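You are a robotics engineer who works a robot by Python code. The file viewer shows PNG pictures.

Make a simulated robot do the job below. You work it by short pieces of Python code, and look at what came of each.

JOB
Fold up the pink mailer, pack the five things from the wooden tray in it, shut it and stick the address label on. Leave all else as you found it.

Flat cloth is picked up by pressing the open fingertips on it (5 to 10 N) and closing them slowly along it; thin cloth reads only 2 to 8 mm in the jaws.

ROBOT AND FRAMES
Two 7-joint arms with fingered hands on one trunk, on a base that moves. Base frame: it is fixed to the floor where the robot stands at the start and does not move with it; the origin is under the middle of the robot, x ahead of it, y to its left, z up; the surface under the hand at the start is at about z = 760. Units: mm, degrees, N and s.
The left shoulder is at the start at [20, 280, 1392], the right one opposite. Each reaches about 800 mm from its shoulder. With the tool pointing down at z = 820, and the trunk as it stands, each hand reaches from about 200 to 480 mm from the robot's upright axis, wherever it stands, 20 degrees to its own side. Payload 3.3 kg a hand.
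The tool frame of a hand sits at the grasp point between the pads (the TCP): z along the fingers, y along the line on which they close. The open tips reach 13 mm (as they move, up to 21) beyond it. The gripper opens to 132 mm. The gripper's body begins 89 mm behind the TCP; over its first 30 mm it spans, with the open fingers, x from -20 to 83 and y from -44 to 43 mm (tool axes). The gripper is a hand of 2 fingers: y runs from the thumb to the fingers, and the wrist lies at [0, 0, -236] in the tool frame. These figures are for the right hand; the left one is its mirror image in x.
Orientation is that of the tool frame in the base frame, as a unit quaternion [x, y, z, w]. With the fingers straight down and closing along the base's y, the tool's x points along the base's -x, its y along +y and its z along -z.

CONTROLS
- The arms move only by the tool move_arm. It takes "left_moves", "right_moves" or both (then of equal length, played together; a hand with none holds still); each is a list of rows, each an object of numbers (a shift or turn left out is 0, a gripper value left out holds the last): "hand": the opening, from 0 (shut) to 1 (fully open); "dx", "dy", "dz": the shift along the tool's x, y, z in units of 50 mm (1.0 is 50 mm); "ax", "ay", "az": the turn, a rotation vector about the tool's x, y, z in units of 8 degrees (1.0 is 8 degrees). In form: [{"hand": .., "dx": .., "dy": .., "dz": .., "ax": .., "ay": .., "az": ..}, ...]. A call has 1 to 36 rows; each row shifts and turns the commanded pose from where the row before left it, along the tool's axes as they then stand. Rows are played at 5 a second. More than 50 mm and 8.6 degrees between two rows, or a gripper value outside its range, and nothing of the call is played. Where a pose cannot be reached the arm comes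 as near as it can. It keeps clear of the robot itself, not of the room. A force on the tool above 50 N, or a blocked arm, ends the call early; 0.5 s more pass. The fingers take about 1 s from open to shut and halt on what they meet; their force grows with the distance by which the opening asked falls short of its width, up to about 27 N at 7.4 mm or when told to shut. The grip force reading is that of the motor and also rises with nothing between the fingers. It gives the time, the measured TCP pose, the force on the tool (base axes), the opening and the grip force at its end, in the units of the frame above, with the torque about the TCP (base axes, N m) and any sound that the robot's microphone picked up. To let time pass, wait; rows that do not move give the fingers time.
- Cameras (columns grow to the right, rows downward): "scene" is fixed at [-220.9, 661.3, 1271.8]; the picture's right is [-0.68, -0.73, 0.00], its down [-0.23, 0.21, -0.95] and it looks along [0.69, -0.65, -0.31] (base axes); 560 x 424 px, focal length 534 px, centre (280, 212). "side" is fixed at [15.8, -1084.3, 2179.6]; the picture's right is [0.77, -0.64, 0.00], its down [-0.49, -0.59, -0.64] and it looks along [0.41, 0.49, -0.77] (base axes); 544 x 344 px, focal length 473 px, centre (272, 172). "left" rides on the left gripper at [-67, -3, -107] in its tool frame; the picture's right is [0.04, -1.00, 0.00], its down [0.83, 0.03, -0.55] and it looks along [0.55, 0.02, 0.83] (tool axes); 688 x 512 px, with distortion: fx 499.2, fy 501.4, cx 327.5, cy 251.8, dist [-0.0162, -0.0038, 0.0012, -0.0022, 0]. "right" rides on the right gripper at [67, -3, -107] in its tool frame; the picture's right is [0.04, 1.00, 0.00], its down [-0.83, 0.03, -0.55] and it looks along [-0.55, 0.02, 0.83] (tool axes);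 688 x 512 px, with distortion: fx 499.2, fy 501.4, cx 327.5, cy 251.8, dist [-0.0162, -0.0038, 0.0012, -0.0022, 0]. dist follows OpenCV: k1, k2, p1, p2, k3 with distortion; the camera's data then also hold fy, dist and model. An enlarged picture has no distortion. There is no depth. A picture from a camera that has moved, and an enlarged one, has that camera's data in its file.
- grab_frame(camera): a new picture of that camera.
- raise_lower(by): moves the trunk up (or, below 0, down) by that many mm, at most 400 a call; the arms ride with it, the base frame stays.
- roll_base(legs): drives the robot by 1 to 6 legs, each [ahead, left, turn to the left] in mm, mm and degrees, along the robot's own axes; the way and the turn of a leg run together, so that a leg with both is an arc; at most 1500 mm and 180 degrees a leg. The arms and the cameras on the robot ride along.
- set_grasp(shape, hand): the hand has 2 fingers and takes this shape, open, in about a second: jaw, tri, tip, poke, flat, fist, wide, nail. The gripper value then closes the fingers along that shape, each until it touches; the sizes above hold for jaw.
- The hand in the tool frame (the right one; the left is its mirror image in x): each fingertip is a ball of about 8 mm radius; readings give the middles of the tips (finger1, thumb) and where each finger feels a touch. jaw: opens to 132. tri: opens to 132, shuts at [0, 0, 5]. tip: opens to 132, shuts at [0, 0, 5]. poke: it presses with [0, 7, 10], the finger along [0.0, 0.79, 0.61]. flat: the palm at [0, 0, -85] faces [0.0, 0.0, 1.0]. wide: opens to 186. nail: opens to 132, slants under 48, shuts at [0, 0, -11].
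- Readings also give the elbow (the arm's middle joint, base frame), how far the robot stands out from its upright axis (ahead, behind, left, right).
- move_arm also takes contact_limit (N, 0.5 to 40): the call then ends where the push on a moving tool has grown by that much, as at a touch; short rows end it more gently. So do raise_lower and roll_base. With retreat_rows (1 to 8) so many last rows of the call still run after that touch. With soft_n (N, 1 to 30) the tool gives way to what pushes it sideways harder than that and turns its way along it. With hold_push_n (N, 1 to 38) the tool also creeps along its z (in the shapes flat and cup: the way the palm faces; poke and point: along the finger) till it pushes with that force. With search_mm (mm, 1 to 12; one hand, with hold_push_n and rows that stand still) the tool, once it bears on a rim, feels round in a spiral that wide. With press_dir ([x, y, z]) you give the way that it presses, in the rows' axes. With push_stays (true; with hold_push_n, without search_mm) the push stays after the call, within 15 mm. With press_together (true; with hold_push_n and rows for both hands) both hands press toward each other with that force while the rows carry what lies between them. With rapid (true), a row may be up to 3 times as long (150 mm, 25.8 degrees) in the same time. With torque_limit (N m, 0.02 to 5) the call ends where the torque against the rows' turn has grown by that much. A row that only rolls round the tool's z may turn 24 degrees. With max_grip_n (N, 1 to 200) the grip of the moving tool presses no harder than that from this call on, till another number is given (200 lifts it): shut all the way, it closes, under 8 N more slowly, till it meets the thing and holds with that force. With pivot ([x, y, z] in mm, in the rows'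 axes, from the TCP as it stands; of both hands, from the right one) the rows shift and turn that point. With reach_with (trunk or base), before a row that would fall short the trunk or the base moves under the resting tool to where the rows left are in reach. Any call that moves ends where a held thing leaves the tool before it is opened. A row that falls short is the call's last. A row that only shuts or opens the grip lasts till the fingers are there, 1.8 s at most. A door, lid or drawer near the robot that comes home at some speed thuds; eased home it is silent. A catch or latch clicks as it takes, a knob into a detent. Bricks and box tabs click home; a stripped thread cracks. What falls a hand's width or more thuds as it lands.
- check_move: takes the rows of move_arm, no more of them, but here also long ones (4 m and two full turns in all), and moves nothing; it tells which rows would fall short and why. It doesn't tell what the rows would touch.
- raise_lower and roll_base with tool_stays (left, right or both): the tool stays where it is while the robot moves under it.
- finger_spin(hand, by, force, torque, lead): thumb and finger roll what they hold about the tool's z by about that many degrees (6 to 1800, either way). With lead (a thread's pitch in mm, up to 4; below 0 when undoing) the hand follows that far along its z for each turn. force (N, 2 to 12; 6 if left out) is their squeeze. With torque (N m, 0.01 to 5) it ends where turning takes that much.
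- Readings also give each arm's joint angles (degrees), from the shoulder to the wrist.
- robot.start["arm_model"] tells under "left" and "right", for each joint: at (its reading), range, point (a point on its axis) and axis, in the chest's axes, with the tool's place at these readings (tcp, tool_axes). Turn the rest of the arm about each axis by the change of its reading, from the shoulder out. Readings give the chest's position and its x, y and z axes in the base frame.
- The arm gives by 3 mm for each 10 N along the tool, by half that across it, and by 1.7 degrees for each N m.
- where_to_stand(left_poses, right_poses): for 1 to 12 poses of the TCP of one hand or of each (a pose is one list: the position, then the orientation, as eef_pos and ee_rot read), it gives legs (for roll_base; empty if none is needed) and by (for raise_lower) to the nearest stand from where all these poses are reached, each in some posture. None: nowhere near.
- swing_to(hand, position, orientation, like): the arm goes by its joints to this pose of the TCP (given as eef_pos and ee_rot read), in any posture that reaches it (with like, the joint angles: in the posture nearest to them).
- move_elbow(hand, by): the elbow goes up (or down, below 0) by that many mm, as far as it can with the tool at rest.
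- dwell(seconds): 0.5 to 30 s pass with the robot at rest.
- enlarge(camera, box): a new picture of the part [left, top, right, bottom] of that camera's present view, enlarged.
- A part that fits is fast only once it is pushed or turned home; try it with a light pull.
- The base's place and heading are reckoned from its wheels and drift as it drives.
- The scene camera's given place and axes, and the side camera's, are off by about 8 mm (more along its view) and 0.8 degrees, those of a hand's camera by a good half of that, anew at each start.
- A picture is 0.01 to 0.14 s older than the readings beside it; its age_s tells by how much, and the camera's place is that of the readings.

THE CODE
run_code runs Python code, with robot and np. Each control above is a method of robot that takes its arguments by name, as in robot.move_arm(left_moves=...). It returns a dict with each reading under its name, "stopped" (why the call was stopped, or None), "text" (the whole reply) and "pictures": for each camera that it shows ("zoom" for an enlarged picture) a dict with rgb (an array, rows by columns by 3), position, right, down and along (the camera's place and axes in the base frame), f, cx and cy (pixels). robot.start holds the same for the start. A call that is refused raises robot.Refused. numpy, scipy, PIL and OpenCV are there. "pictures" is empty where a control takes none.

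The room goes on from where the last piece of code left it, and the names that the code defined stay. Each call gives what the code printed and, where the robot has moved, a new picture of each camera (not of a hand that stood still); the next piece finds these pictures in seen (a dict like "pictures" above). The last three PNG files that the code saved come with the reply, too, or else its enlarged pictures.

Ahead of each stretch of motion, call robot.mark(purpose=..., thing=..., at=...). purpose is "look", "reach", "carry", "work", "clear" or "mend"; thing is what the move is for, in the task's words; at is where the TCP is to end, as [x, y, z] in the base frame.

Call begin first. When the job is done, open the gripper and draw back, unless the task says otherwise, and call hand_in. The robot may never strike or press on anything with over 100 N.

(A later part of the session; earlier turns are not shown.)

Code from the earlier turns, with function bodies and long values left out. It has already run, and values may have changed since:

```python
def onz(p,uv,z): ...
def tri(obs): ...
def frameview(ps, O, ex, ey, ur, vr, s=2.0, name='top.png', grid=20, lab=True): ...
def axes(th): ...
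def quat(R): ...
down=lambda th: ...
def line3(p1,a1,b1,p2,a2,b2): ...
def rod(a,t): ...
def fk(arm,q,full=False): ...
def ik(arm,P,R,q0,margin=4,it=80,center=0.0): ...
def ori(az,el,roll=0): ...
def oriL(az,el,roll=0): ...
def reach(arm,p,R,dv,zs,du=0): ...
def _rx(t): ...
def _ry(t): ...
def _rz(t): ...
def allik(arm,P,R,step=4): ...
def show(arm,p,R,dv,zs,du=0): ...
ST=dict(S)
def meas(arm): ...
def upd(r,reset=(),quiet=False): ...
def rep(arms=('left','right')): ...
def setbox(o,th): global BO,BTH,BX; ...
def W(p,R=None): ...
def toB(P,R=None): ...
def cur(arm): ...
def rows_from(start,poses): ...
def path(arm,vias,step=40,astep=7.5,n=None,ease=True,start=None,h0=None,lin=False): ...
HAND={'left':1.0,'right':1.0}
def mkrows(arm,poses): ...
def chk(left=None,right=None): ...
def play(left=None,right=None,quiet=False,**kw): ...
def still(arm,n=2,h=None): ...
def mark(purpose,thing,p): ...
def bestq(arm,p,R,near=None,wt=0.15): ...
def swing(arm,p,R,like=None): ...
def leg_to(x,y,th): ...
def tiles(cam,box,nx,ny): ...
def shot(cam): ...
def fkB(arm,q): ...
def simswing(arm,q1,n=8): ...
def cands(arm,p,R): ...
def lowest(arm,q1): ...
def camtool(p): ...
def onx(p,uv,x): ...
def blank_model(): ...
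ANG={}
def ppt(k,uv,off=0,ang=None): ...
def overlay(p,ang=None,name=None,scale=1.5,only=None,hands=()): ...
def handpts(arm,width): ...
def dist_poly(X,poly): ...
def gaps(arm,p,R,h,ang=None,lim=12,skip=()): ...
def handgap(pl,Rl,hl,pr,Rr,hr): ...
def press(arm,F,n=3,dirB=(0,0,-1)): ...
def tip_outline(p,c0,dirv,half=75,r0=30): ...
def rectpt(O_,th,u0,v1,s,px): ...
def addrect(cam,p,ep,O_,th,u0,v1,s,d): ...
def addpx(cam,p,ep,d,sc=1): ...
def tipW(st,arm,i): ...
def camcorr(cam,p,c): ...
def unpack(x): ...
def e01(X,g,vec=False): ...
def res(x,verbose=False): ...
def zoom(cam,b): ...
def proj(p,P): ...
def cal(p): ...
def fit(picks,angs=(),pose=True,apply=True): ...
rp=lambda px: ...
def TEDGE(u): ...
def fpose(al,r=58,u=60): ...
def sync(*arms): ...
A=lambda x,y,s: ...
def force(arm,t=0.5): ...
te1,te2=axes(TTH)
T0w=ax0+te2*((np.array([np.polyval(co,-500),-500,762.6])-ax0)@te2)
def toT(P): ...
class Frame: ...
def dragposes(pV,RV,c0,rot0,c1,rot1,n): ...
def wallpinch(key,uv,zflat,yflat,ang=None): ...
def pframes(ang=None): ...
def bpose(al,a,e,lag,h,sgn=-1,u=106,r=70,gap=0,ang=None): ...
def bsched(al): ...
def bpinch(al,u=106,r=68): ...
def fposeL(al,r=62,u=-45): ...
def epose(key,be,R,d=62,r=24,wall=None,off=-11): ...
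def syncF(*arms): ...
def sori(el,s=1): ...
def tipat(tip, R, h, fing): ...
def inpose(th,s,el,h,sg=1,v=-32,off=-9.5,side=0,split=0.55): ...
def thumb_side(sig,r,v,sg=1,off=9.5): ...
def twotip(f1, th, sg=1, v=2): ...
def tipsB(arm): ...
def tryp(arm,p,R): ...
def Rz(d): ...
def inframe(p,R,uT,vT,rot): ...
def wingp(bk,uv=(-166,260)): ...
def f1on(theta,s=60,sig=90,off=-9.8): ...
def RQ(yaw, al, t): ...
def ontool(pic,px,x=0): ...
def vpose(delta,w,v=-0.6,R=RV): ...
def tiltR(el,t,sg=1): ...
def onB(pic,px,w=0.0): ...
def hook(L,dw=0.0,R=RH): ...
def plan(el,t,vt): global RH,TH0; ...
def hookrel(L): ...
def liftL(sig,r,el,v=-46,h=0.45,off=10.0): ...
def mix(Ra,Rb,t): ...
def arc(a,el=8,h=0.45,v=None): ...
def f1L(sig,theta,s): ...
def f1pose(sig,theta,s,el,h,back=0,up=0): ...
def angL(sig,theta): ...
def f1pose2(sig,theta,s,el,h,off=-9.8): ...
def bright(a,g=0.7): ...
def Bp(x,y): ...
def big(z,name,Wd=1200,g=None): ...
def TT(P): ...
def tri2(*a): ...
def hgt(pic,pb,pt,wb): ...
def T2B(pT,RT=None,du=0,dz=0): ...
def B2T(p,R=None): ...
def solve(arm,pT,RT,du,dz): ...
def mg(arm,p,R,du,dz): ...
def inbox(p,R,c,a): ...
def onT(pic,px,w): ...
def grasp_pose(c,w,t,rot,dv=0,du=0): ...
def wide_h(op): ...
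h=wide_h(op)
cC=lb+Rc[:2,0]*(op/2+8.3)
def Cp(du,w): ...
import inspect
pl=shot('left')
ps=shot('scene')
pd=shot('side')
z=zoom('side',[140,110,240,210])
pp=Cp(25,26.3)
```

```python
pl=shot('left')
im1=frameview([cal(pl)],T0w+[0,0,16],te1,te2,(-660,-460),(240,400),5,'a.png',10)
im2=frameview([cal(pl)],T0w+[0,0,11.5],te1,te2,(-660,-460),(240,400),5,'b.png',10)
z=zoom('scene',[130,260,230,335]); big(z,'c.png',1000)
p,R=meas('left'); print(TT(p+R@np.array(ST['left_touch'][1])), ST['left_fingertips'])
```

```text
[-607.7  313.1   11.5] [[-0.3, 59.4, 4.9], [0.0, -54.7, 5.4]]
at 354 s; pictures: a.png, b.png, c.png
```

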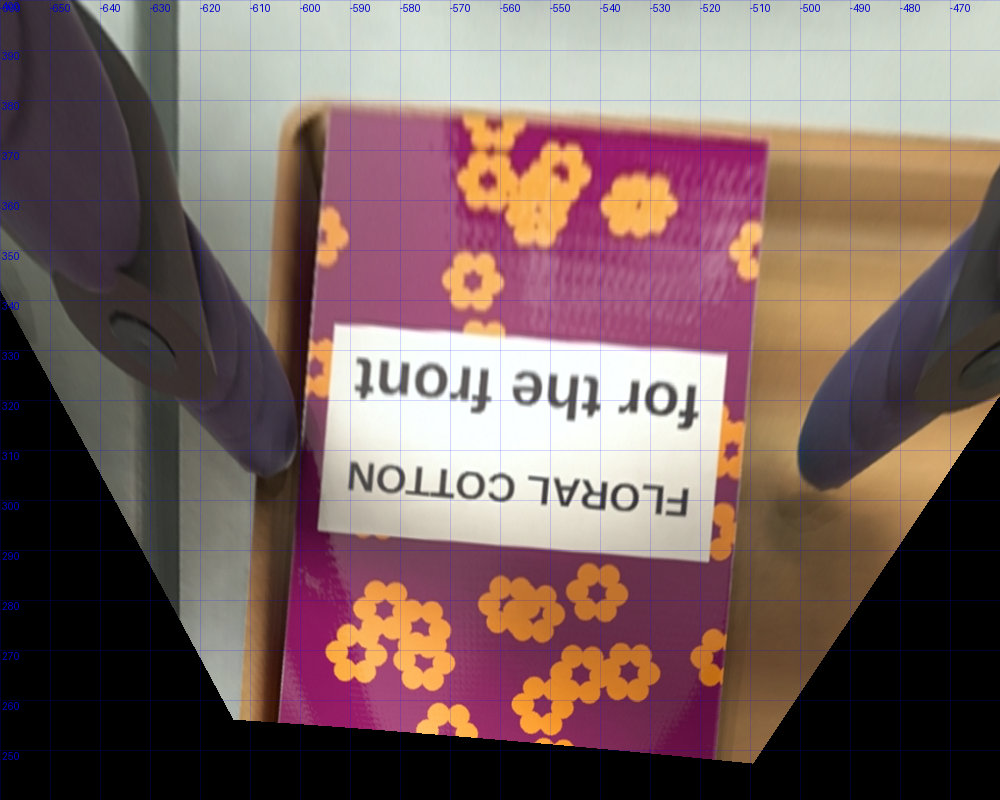

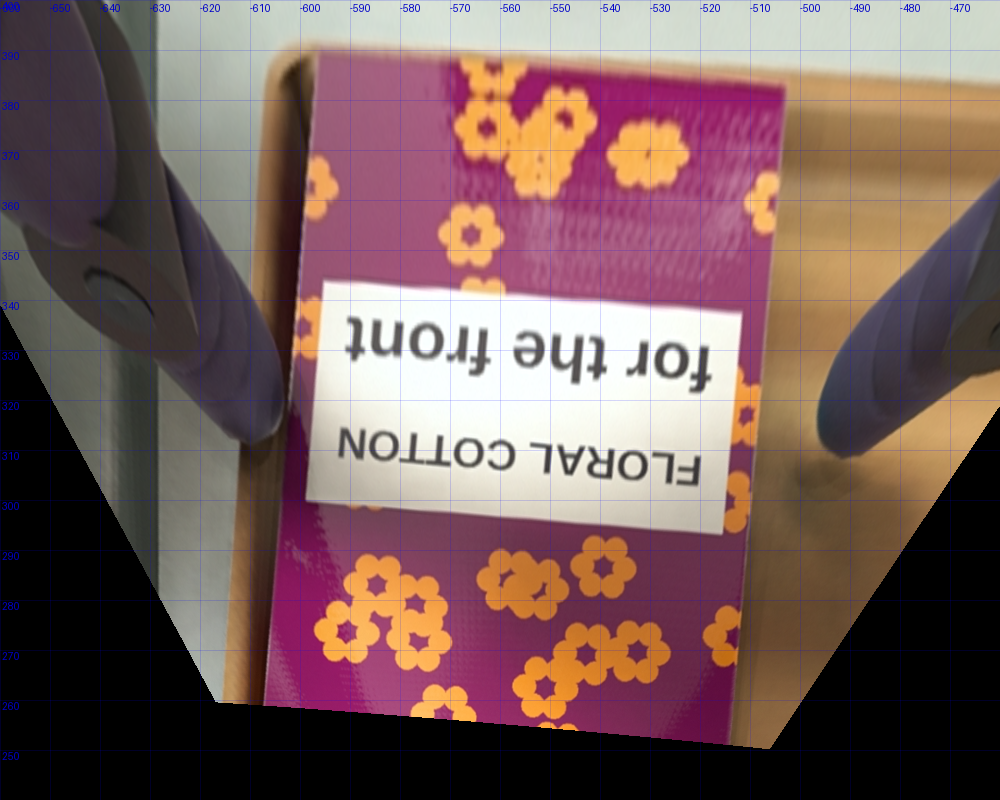

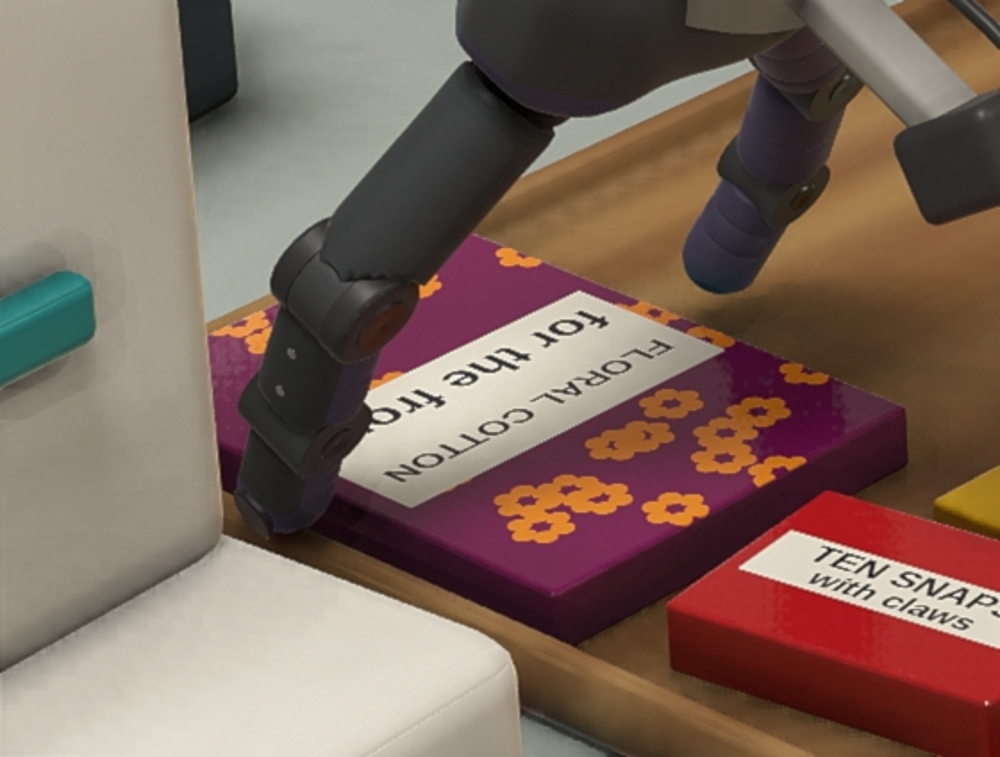

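```python
r=robot.dwell(seconds=0.5); print(r['text']); upd(r); rep(['left'])
```

```text
time: 355.0
left_eef_pos: [573.3, 160.5, 789.1]
left_ee_rot: [0.965, 0.098, 0.24, -0.024]
left_contact_force: [-0.6, 0.4, -0.1]
left_mean force: [0.03, 0.57, 0.17]
left_moment: [0.0, 0.02, -0.03]
left_width: 100.5
left_grasp_force: 0.0
left_shape: wide
left_fingertips: [[-0.3, 59.4, 4.9], [-0.2, -57.6, 5.0]]
left_touch: [-, [-4.0, -57.2, 13.4]]
left_joint angles: [98.2, 50.1, -123.0, 51.9, -38.9, 16.8, 11.4]
left_elbow: [260.9, 27.1, 1118.3]
right_eef_pos: [516.4, -662.8, 947.4]
right_ee_rot: [-0.117, 0.952, 0.281, -0.036]
right_contact_force: [-0.4, 0.2, 0.2]
right_mean force: [0.41, -0.06, 0.06]
right_moment: [0.0, 0.01, 0.04]
right_width: 39.3
right_grasp_force: 0.1
right_shape: jaw
right_fingertips: [[-0.6, 28.1, 5.0], [0.3, -29.0, 5.7]]
right_joint angles: [104.0, 69.3, -78.0, 126.0, -74.2, 32.0, 68.6]
right_elbow: [435.8, -993.8, 1143.4]
trunk travel left (down, up): [-398.0, 363.0]
robot x, y, heading: [152.1, -506.1, 14.4]
stands out: [593.0, 284.0, 614.0, 608.0]
chest position: [164.4, -499.1, 1113.7]
chest axes: [[0.9672, 0.2474, -0.0574], [-0.2478, 0.9688, -0.0002], [0.0556, 0.0144, 0.9984]]
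left t 355.0 box [-426.7  146.3   26.5] cmd-meas [-0.1  0.7 -0.2] ang 0.1 F [-0.5 -0.5 -0.1] w 100.5 g 0.0 q [  98   50 -123   52  -39   17   11]
at 355 s; pictures: scene, side
```

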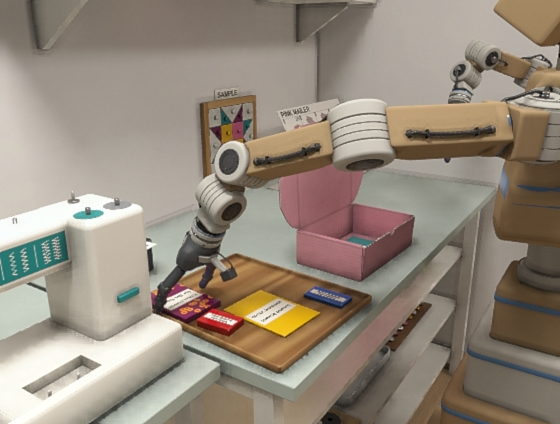

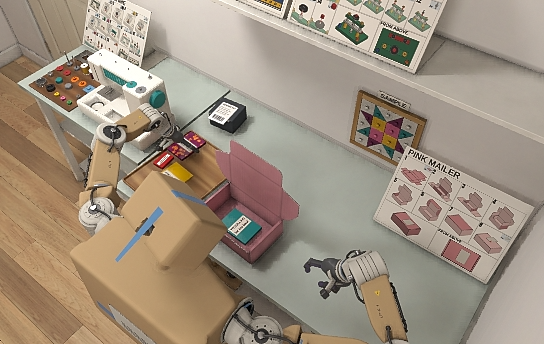

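```python
pT,RT=B2T(*cur('left')); print(pT)
cC=np.array([pT[0],pT[1]])
def Cp(du,w,dv=0,hh=None,rot=-3.5): return grasp_pose(cC,w,28,rot,dv=dv,du=du)+(h if hh is None else hh,)
mark('mend','floral cotton',Cp(24,27.8)[0])
rows=path('left',[Cp(0,27.9)],n=1)+path('left',[Cp(24,27.8,-1)],n=5,start=Cp(0,27.9)[:2],h0=h)
for x in rows: print({k:round(float(v),3) for k,v in x.items()})
```

```text
[-549.82115228  309.05919077   26.3       ]
Traceback (most recent call last):
  File "code235", line 6, in <module>
    for x in rows: print({k:round(float(v),3) for k,v in x.items()})
                                                         ^^^^^^^
AttributeError: 'tuple' object has no attribute 'items'
at 355 s; pictures: none, as the robot has not moved
```

```python
print([ (np.round(B2T(x[0]),1), x[2]) for x in rows])
r=play(left=rows)
rep(['left']); print(ST['left_touch'], [B2T(t) for t in tipsB('left')])
pl=shot('left')
im1=frameview([cal(pl)],T0w+[0,0,16],te1,te2,(-640,-440),(240,400),5,'a.png',10)
```

```text
[(array([-549.8,  309.1,   27.9]), np.float64(0.5591397849462365)), (array([-546.3,  308.7,   27.9]), np.float64(0.5591397849462365)), (array([-540.4,  308.1,   27.9]), np.float64(0.5591397849462365)), (array([-534.5,  307.5,   27.8]), np.float64(0.5591397849462365)), (array([-528.6,  306.9,   27.8]), np.float64(0.5591397849462365)), (array([-525.9,  306.6,   27.8]), np.float64(0.5591397849462365))]
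left joints allow a turn about the tool's z of: [200.0, -360.0]
left t 356.7 box [-402.2  145.9   28. ] cmd-meas [-0.6 -0.4 -0.2] ang 0.2 F [-0.   0.9  0.7] w 102.6 g 0.0 q [ 100   51 -122   59  -40   12   12]
[None, [-4.6, -63.5, 12.3]] [array([-465.90358078,  305.36250738,   23.4       ]), array([-585.39994123,  312.74287583,   25.2       ])]
at 357 s; pictures: scene, left, side, a.png
```

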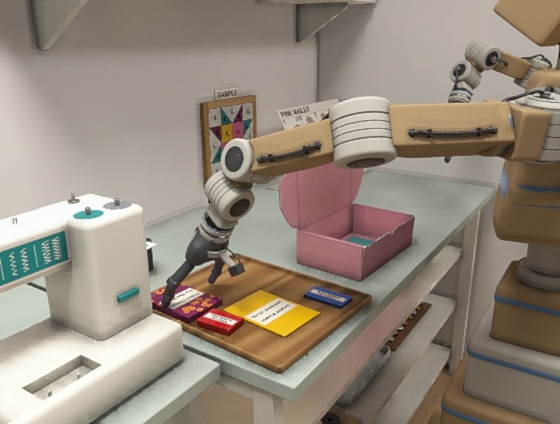

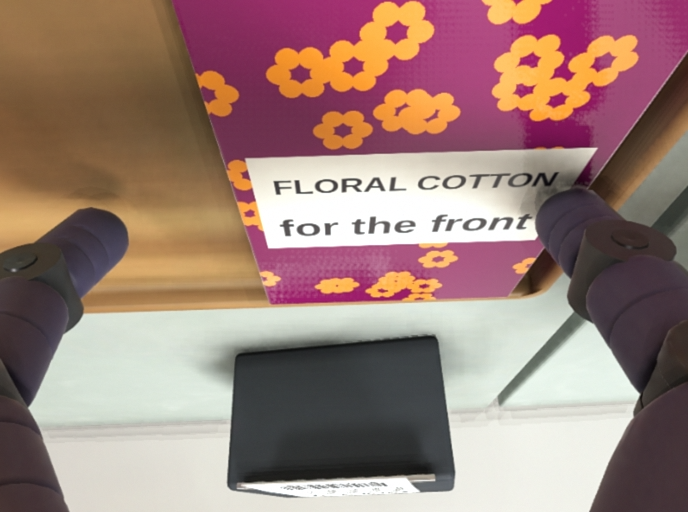

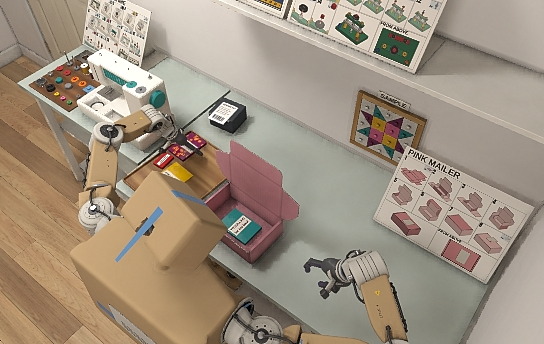

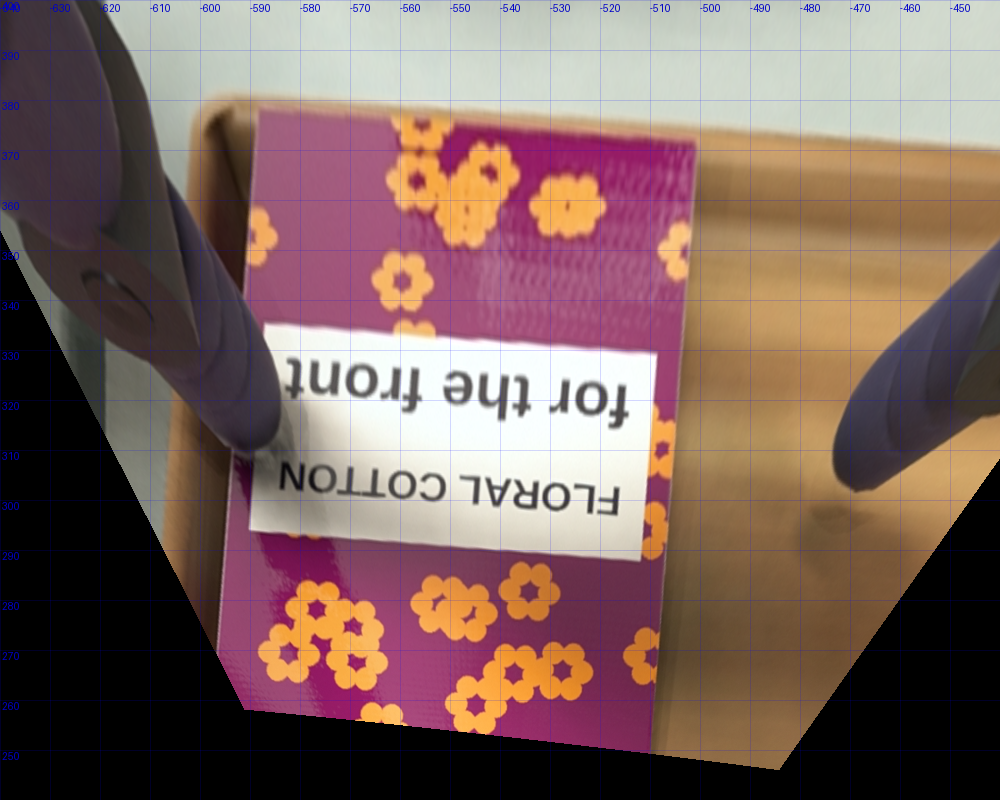

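```python
pts=[Cp(17,30.3,-1),Cp(10.5,29.3,-1),Cp(10.5,26.9,-1),Cp(14.5,26.7,-1),Cp(18,26.5,-1),Cp(17,24.6,-1),Cp(21.5,24.3,-1),Cp(26,24.2,-1)]
mark('mend','floral cotton',pts[-1][0])
r=play(left=pts+[pts[-1]])
rep(['left']); print(ST['left_touch'], [B2T(t) for t in tipsB('left')])
pl=shot('left')
im1=frameview([cal(pl)],T0w+[0,0,16],te1,te2,(-640,-440),(240,400),5,'a.png',10)
```

```text
left joints allow a turn about the tool's z of: [200.0, -360.0]
left t 359.0 box [-401.4  146.6   24.8] cmd-meas [ 0.5 -1.1 -0.6] ang 0.4 F [-1.6 -0.5  3.1] w 103.3 g 0.0 q [  99   51 -121   58  -40   12   12]
[None, [-1.5, -54.8, 8.9]] [array([-465.07097454,  306.12851447,   20.        ]), array([-584.41329524,  312.40151136,   21.9       ])]
at 359 s; pictures: scene, side, a.png
```

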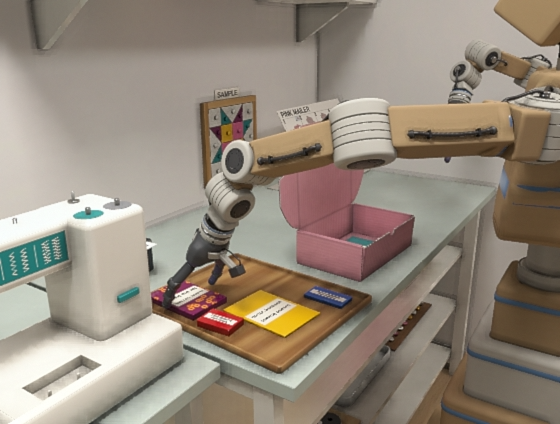

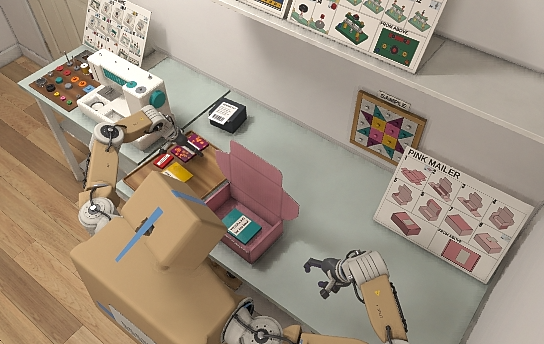

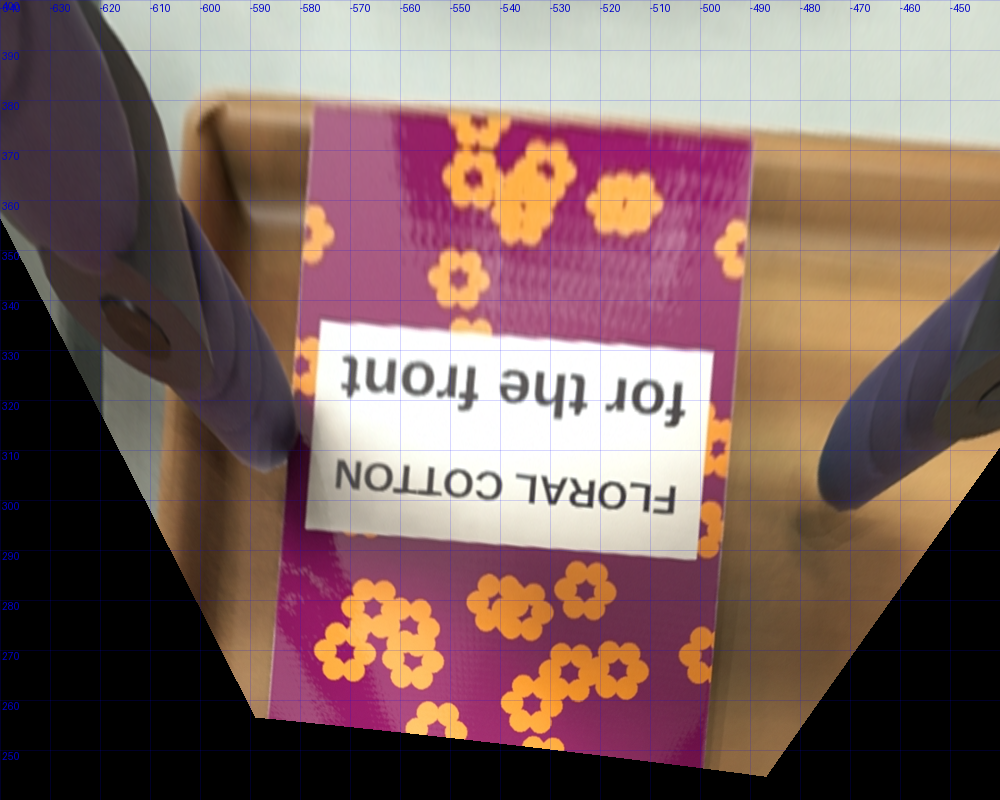

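```python
pts=[Cp(20.5,23.5,0.5,rot=-4),Cp(20,19.2,2,rot=-4.2),Cp(19.5,18.6,2,rot=-4.2)]
mark('reach','floral cotton',Cp(15,18.6,2)[0])
r=play(left=pts+[Cp(17,18.6,2,hh=wide_h(96),rot=-4.2),Cp(15,18.6,2,hh=wide_h(88),rot=-4.2)]+[Cp(15,18.6,2,hh=0.40,rot=-4.2)]*3,max_grip_n=9)
rep(['left']); print(ST['left_touch'], [B2T(t) for t in tipsB('left')])
pl=shot('left')
im1=frameview([cal(pl)],T0w+[0,0,16],te1,te2,(-640,-440),(240,400),5,'a.png',10)
```

```text
left joints allow a turn about the tool's z of: [200.0, -360.0]
left t 361.2 box [-411.1  148.4   18.4] cmd-meas [-0.6  0.1  0.2] ang 0.2 F [0.8 0.3 1.6] w 84.0 g 8.8 q [  97   50 -121   53  -39   16   10]
[[-0.6, 45.6, 7.3], [-0.6, -45.8, 5.4]] [array([-485.57819703,  308.78441843,   13.7       ]), array([-586.39076428,  315.38640939,   13.3       ])]
at 361 s; pictures: scene, left, side, a.png
```

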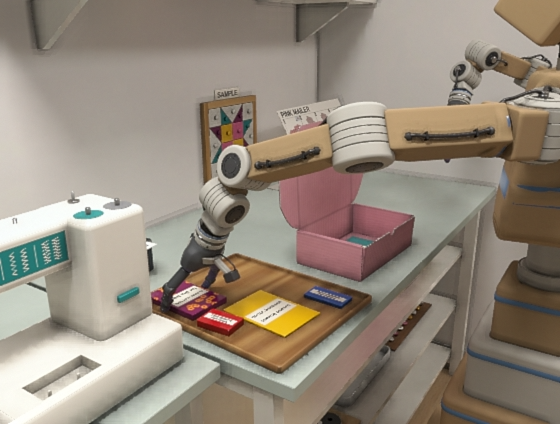

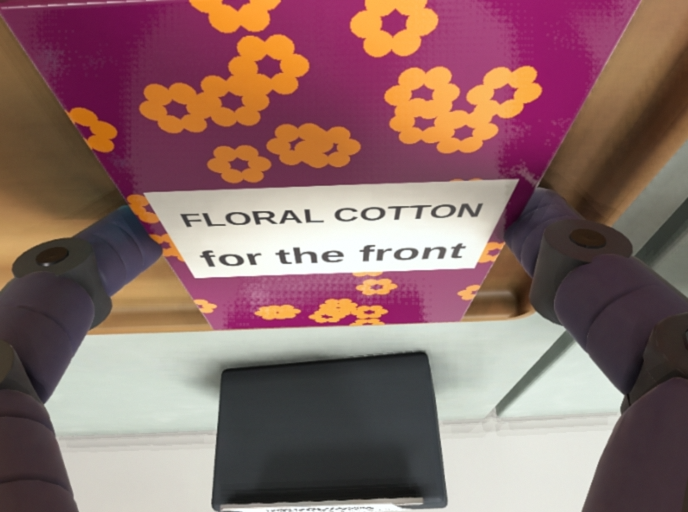

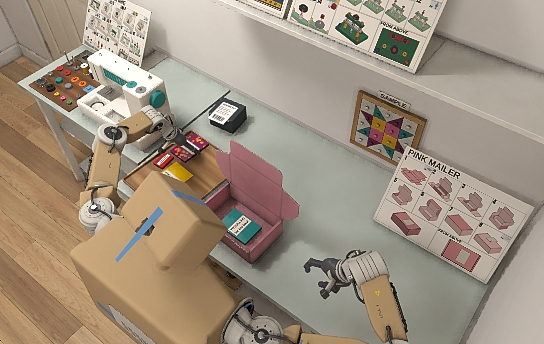

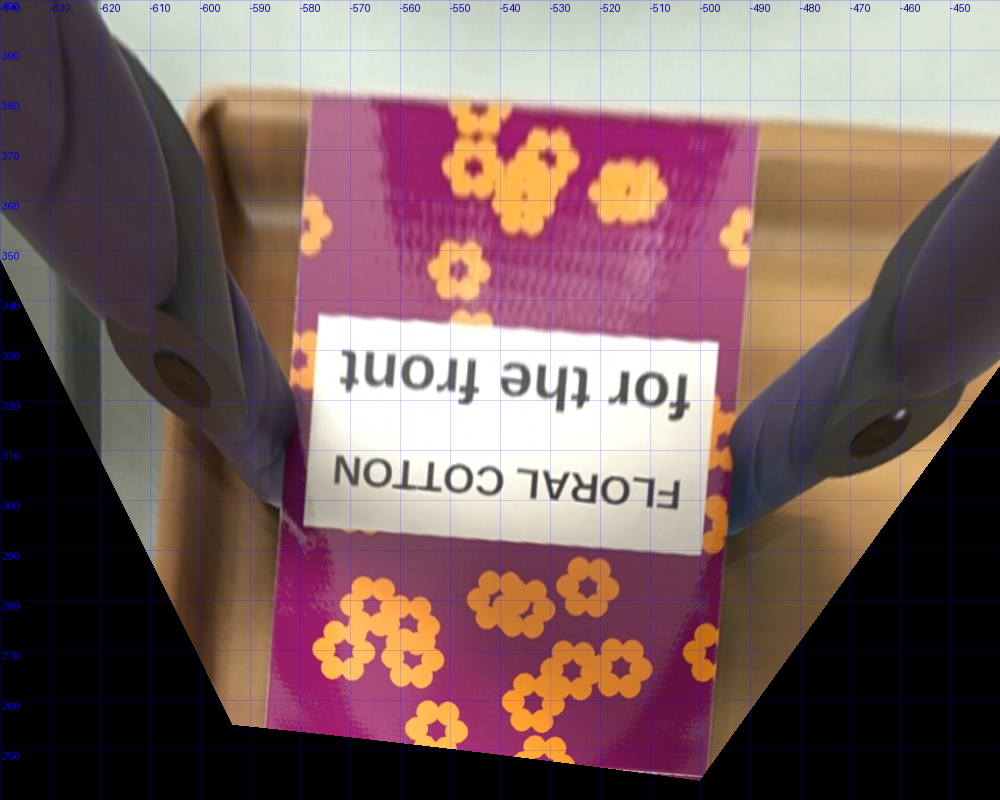

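```python
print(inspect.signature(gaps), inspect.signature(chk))
p0,R0=cur('left'); Rb=tiltR(90,28,-1)
vias=[(p0+[0,0,14],R0,0.40),(p0+[12,-6,42],R0,0.40),(np.array([-308,75,100.]),mix(R0,Rb,0.5),0.40),(np.array([-235,-4,122.]),Rb,0.40),(np.array([-50,-6,122.]),Rb,0.40),(np.array([0,0,85.]),Rb,0.40),(np.array([0,1,45.]),Rb,0.40)]
rows=path('left',vias,step=32)
print(len(rows)); 
for x in rows: print(np.round(x[0]), gaps('left',x[0],x[1],0.7,ANG))
print(gaps('left',np.array([0,1,28.]),Rb,0.8,ANG))
print(chk(left=rows+[(np.array([0,1,28.]),Rb,0.4)]))
```

```text
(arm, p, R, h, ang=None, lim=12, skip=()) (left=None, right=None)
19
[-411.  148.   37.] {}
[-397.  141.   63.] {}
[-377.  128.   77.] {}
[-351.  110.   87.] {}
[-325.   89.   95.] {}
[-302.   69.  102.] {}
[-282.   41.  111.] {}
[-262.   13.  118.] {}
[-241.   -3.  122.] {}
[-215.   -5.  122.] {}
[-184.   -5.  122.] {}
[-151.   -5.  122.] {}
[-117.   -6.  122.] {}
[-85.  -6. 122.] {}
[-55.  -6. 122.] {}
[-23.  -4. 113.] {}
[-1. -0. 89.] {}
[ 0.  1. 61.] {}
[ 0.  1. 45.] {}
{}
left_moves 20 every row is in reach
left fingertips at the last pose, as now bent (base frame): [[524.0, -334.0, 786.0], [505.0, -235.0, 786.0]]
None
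at 361 s; pictures: scene, side
```

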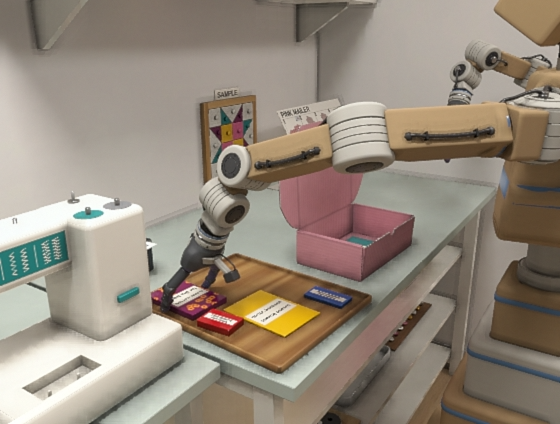

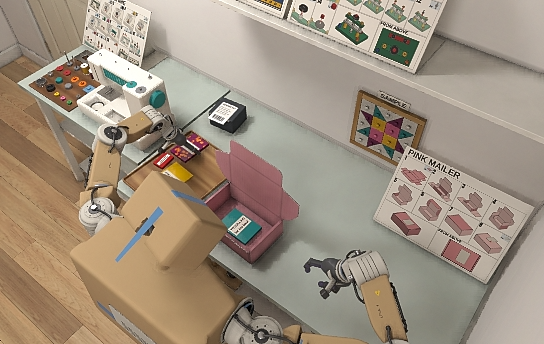

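```python
vias=vias[:-2]+[(np.array([0,-1,96.]),Rb,0.40)]
rows=path('left',vias,step=32)
mark('carry','floral cotton',np.array([0,1,28.]))
r=play(left=rows)
rep(['left']); print(ST['left_touch'])
```

```text
left joints allow a turn about the tool's z of: [280.0, -60.0]
left t 365.9 box [-0.7 -2.2 97. ] cmd-meas [ 0.7  1.2 -1. ] ang 0.1 F [-0.4  0.7 -0.4] w 83.2 g 8.9 q [ 117    9 -113  125  -71  -17  110]
[[-0.5, 44.1, 5.4], [-0.2, -45.7, 3.9]]
at 366 s; pictures: scene, left, side
```

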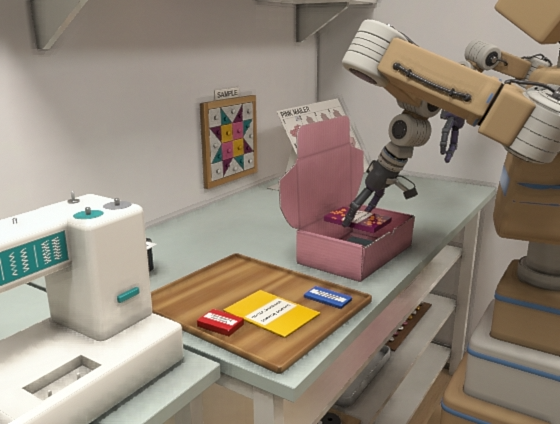

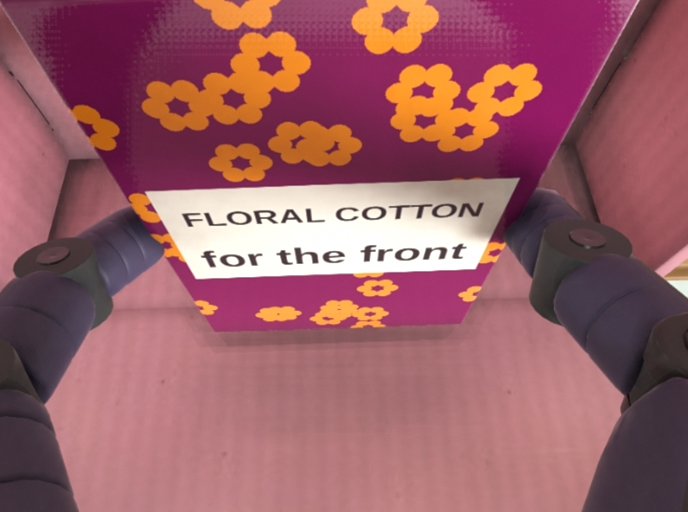

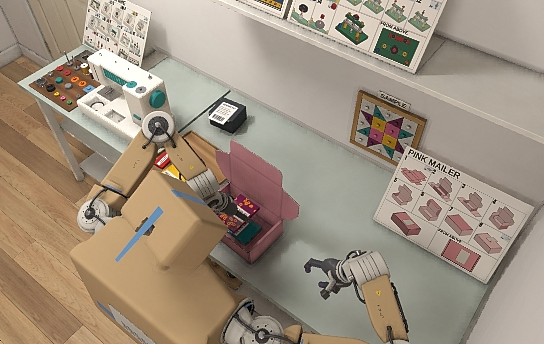

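```python
mark('carry','floral cotton',np.array([0,1,27.5]))
r=play(left=path('left',[(np.array([0,1,62.]),Rb,0.4),(np.array([0,1,33.]),Rb,0.4)],step=25))
rep(['left'])
if not r['stopped']:
    r=play(left=[(np.array([0,1,30.]),Rb,0.4),(np.array([0,1,27.]),Rb,0.4)],contact_limit=3)
    rep(['left']); print(ST['left_touch'],tipsB('left'))
```

```text
left joints allow a turn about the tool's z of: [290.0, -60.0]
left t 367.2 box [-0.5  1.2 32.2] cmd-meas [ 0.5 -0.2  0.8] ang 0.1 F [-0.5 -0.5 -0.2] w 83.2 g 8.7 q [ 108    6 -120  120  -67  -27  108]
STOPPED: stopped in row 2 (left hand): the force on the tool changed by as much as was asked; the commanded pose now lies on the row's line, as far along as the tool got
left joints allow a turn about the tool's z of: [290.0, -70.0]|stopped in row 2 (left hand): the force on the tool changed by as much as was asked; the commanded pose now lies on the row's line, as far along as the tool got
left t 368.4 box [-0.9  1.2 28.3] cmd-meas [0. 0. 0.] ang 0.0 F [-0.2 -0.3  0. ] w 83.1 g 8.7 q [ 107    6 -120  119  -67  -28  107]
[[-0.3, 43.9, 6.0], [0.0, -46.5, 3.0]] [array([47.5,  3.5, 23.6]), array([-53.5,   3.2,  23.3])]
at 368 s; pictures: scene, left, side
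```

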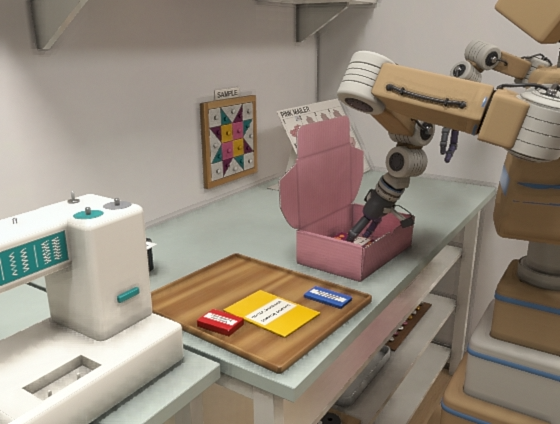

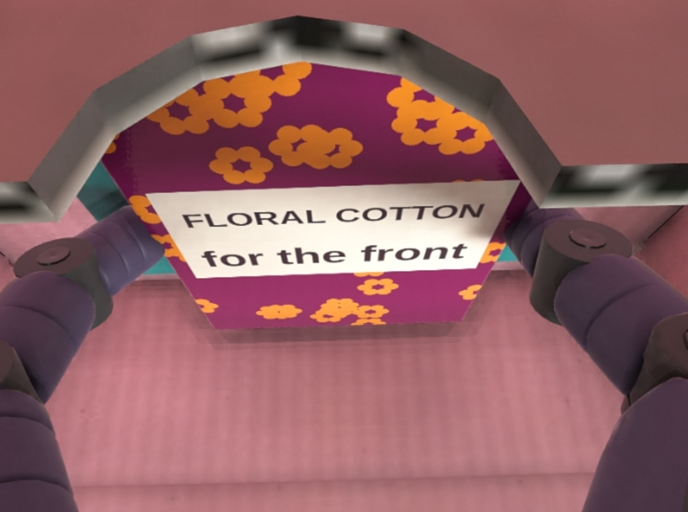

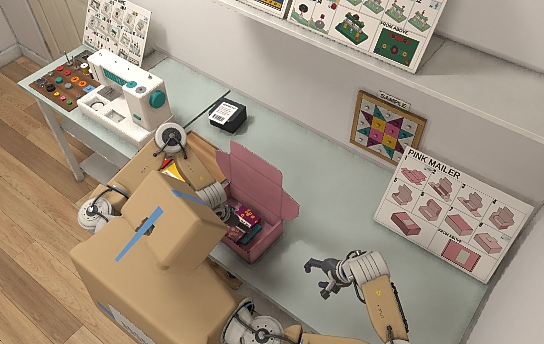

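```python
z=zoom('scene',[140,240,380,380]); big(z,'c.png',1200)
im1=frameview([cal(z)],T0w+[0,0,16],te1,te2,(-640,-280),(0,400),3,'a.png',20)
im1=frameview([cal(z)],T0w+[0,0,7],te1,te2,(-640,-280),(0,400),3,'b.png',20)
```

```text
at 368 s; pictures: c.png, a.png, b.png
```

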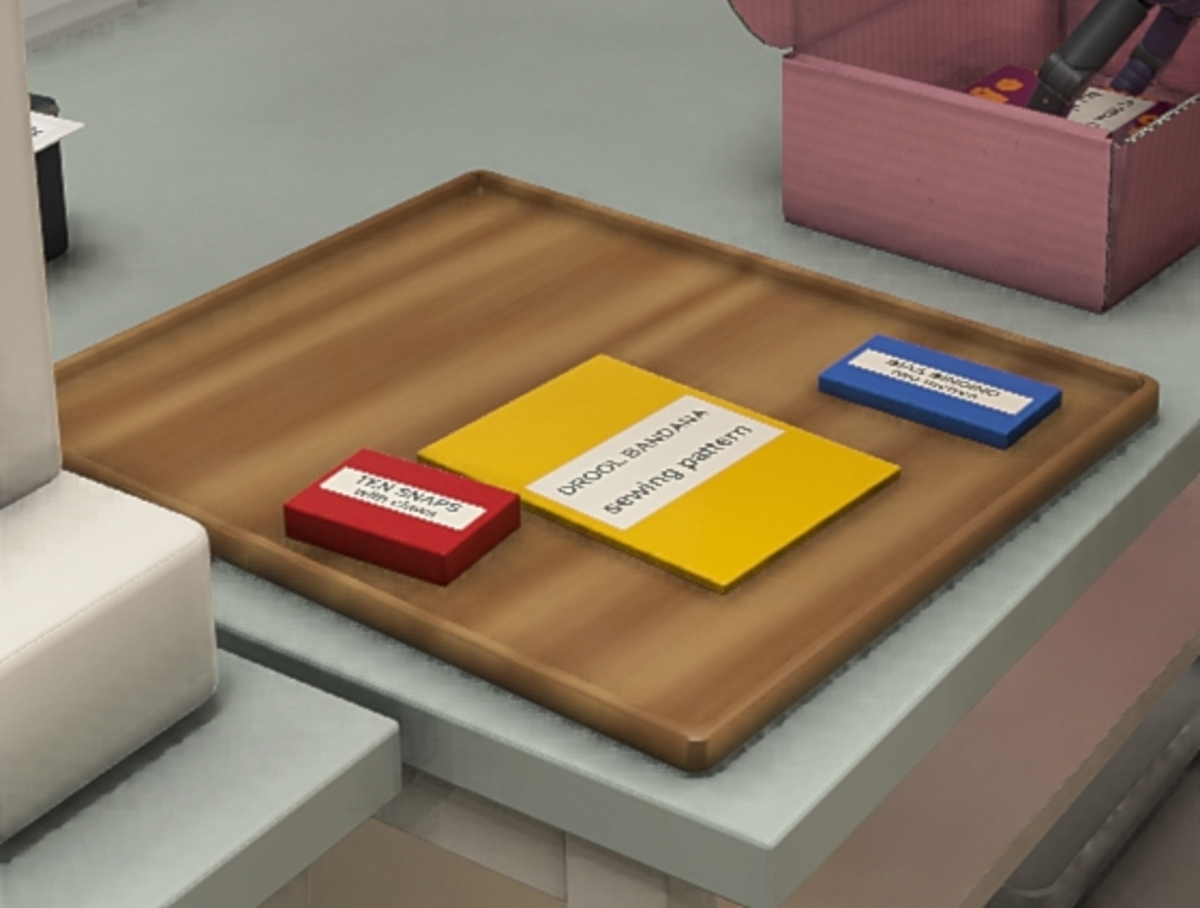

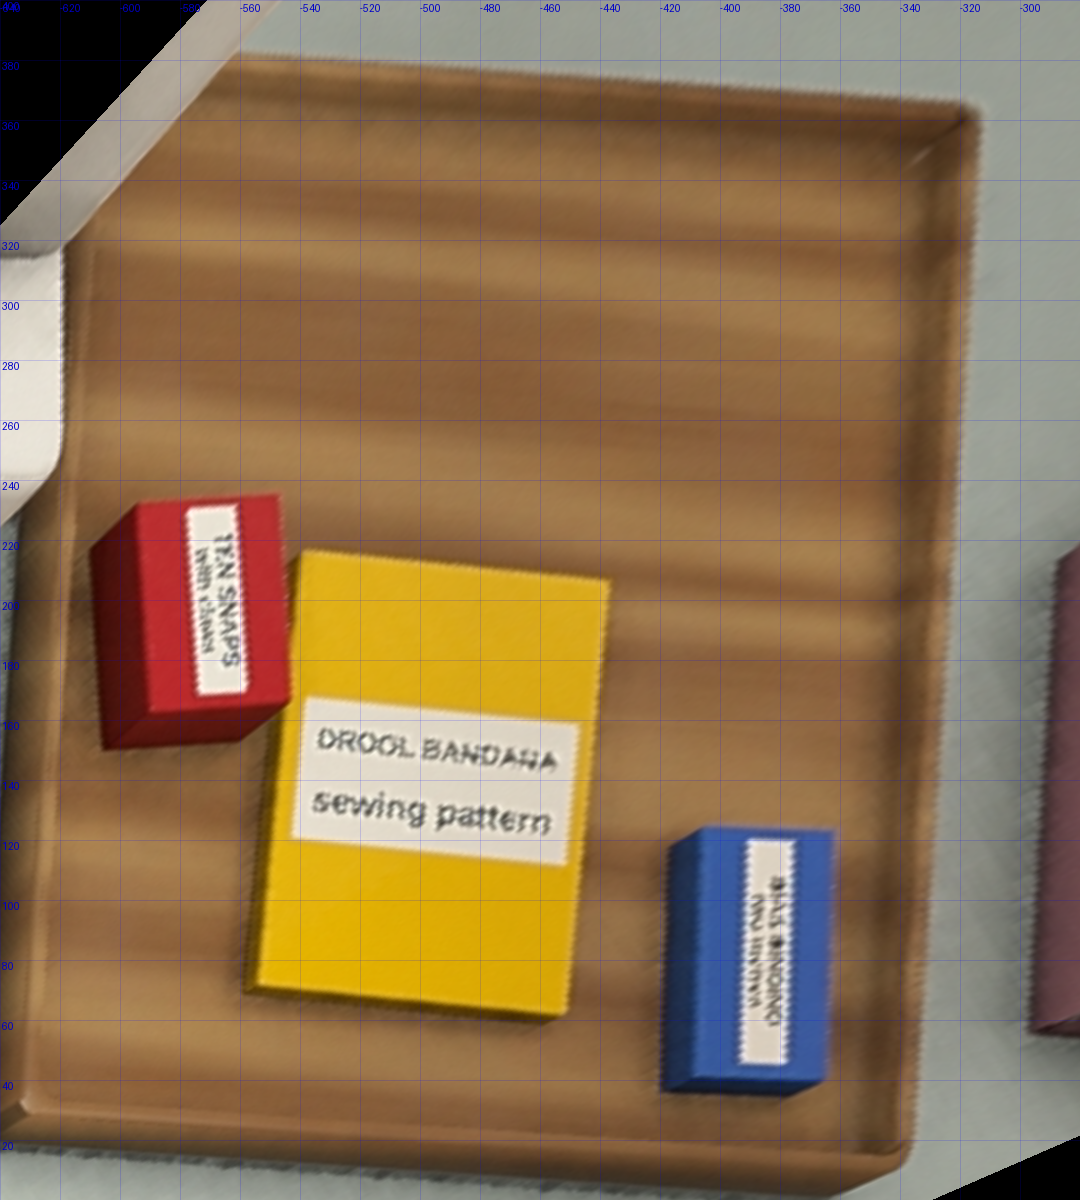

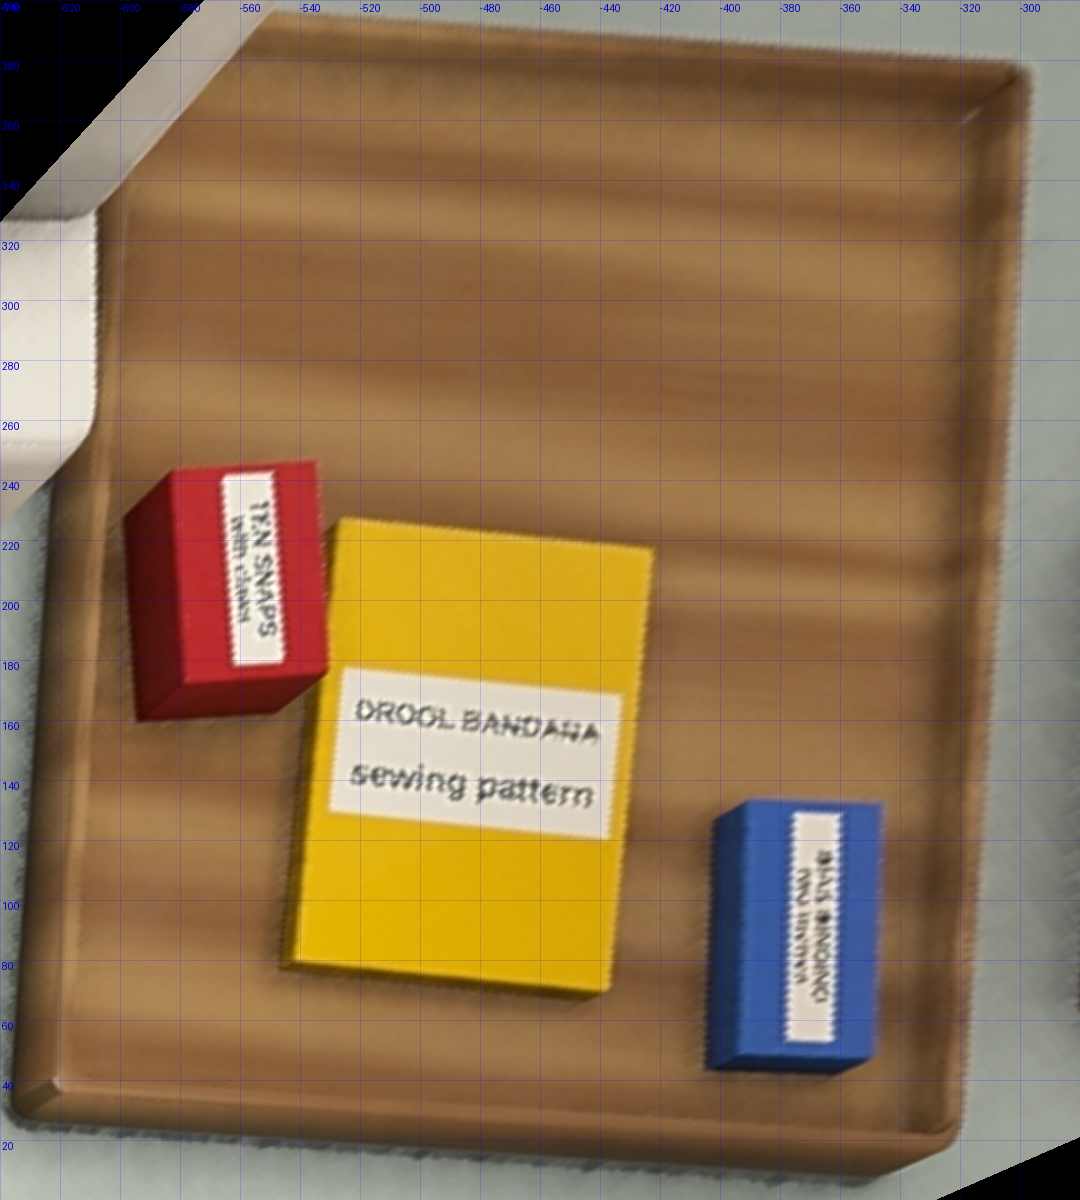

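```python
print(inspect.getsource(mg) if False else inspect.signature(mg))
cBl=np.array([-377+3,86.])
for t in (12,18,22,26,30):
    p,R=grasp_pose(cBl,17.5,t,-1,dv=6); pT,RT=B2T(p,R); print('blue',t,mg('left',pT,RT))
for t,w in ((25,17),(10,25),(0,35),(-6,45),(-12,50)):
    p,R=grasp_pose([-484,232],w,t,-4); pT,RT=B2T(p,R); print('lever',t,mg('left',pT,RT))
for t in (0,5,10,15,20):
    p,R=grasp_pose([-484,104],17,t,-4); pT,RT=B2T(p,R); print('pat',t,mg('left',pT,RT))
```

```text
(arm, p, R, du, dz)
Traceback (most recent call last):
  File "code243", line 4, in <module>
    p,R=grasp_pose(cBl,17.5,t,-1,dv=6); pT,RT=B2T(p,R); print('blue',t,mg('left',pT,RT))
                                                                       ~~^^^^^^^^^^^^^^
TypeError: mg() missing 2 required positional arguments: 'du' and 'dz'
at 368 s; pictures: none, as the robot has not moved
```

```python
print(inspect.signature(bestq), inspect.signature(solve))
up=[(np.array([0,1,110.]),Rb,0.5),(np.array([-130,-10,122.]),tiltR(90,22,-1),0.4)]
for t in (15,20,25):
    P=[grasp_pose(cBl,122,t,-1,dv=6)+(0.4,),grasp_pose(cBl,70,t,-1,dv=6)+(0.4,),grasp_pose(cBl,17.5,t,-1,dv=6)+(0.4,),grasp_pose([-400,200],30,t,-4)+(0.4,),grasp_pose([-484,275],18,t,-4)+(0.4,),grasp_pose([-484,232],18,t,-4)+(0.4,),grasp_pose([-484,222],35,0,-4)+(0.4,),grasp_pose([-484,212],45,-8,-4)+(0.4,),grasp_pose([-484,212],55,-14,-4)+(0.4,)]
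    print(t); chk(left=up+P)
```

```text
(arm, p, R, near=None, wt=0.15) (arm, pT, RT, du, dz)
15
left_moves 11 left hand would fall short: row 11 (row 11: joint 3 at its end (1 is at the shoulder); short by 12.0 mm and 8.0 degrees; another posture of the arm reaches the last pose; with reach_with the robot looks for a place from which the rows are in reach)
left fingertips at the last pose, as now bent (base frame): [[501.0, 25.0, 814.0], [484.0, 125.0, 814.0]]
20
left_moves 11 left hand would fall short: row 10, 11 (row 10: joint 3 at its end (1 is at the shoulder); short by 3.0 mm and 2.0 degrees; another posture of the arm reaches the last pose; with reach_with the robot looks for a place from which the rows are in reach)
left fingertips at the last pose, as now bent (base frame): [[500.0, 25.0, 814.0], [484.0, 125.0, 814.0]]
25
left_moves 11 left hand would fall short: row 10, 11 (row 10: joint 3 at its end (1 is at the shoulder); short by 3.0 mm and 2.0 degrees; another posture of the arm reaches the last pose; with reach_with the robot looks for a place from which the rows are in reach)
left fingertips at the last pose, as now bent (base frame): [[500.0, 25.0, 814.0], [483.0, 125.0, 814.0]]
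at 368 s; pictures: scene, side
```

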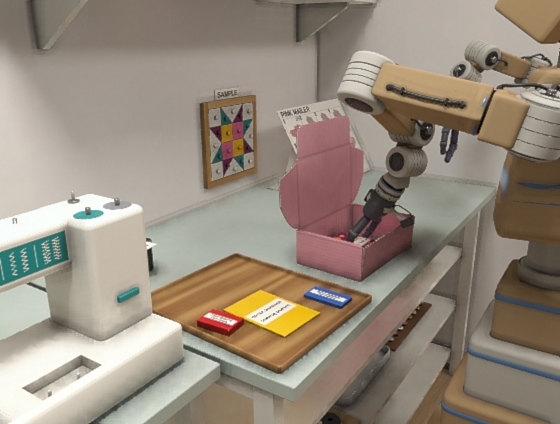

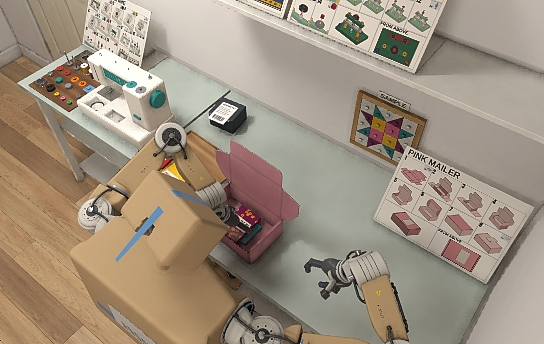

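```python
sync('left'); p0,R0=cur('left')
pB=grasp_pose(cBl,58,28,-1,dv=6); print(pB[0])
rows1=[(p0,R0,wide_h(94)),(p0+[0,0,2],R0,wide_h(100))]+path('left',[(p0+[0,-1,40],R0,wide_h(100)),(np.array([-6,-5,104.]),R0,wide_h(96))],step=35,start=(p0+[0,0,2],R0),h0=wide_h(100),ease=False)
rows2=path('left',[(np.array([-60,-20,124.]),R0,wide_h(85)),(np.array([-190,-55,122.]),R0,wide_h(66)),(pB[0]+[4,0,32],pB[1],wide_h(62)),(pB[0],pB[1],wide_h(62))],step=38,start=rows1[-1][:2],h0=rows1[-1][2])
for x in rows1+rows2: print(np.round(x[0]), round(x[2],2), gaps('left',x[0],x[1],min(1,x[2]*186/132),ANG))
chk(left=rows1+rows2+[grasp_pose(cBl,17.5,28,-1,dv=6)+(0.3,)])
```

```text
[-241.99030768  -62.5487087    58.        ]
[-1.  1. 28.] 0.51 {}
[-1.  1. 30.] 0.54 {}
[-1.  1. 55.] 0.54 {}
[-2. -1. 80.] 0.53 {}
[ -6.  -5. 104.] 0.52 {}
[-25. -10. 114.] 0.5 {}
[-57. -19. 124.] 0.46 {}
[-91. -29. 124.] 0.43 {}
[-126.  -39.  124.] 0.41 {}
[-161.  -49.  123.] 0.38 {}
[-193.  -56.  122.] 0.35 {}
[-228.  -61.  104.] 0.34 {}
[-241.  -63.   75.] 0.33 {}
[-242.  -63.   58.] 0.33 {}
left_moves 15 left hand would fall short: row 10, 11 (row 10: joint 3, 4 at its end (1 is at the shoulder); short by 25.0 mm and 0.0 degrees; another posture of the arm reaches the last pose; with reach_with the robot looks for a place from which the rows are in reach)
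left fingertips at the last pose, as now bent (base frame): [[416.0, -109.0, 777.0], [394.0, -10.0, 777.0]]
at 368 s; pictures: scene, side
```

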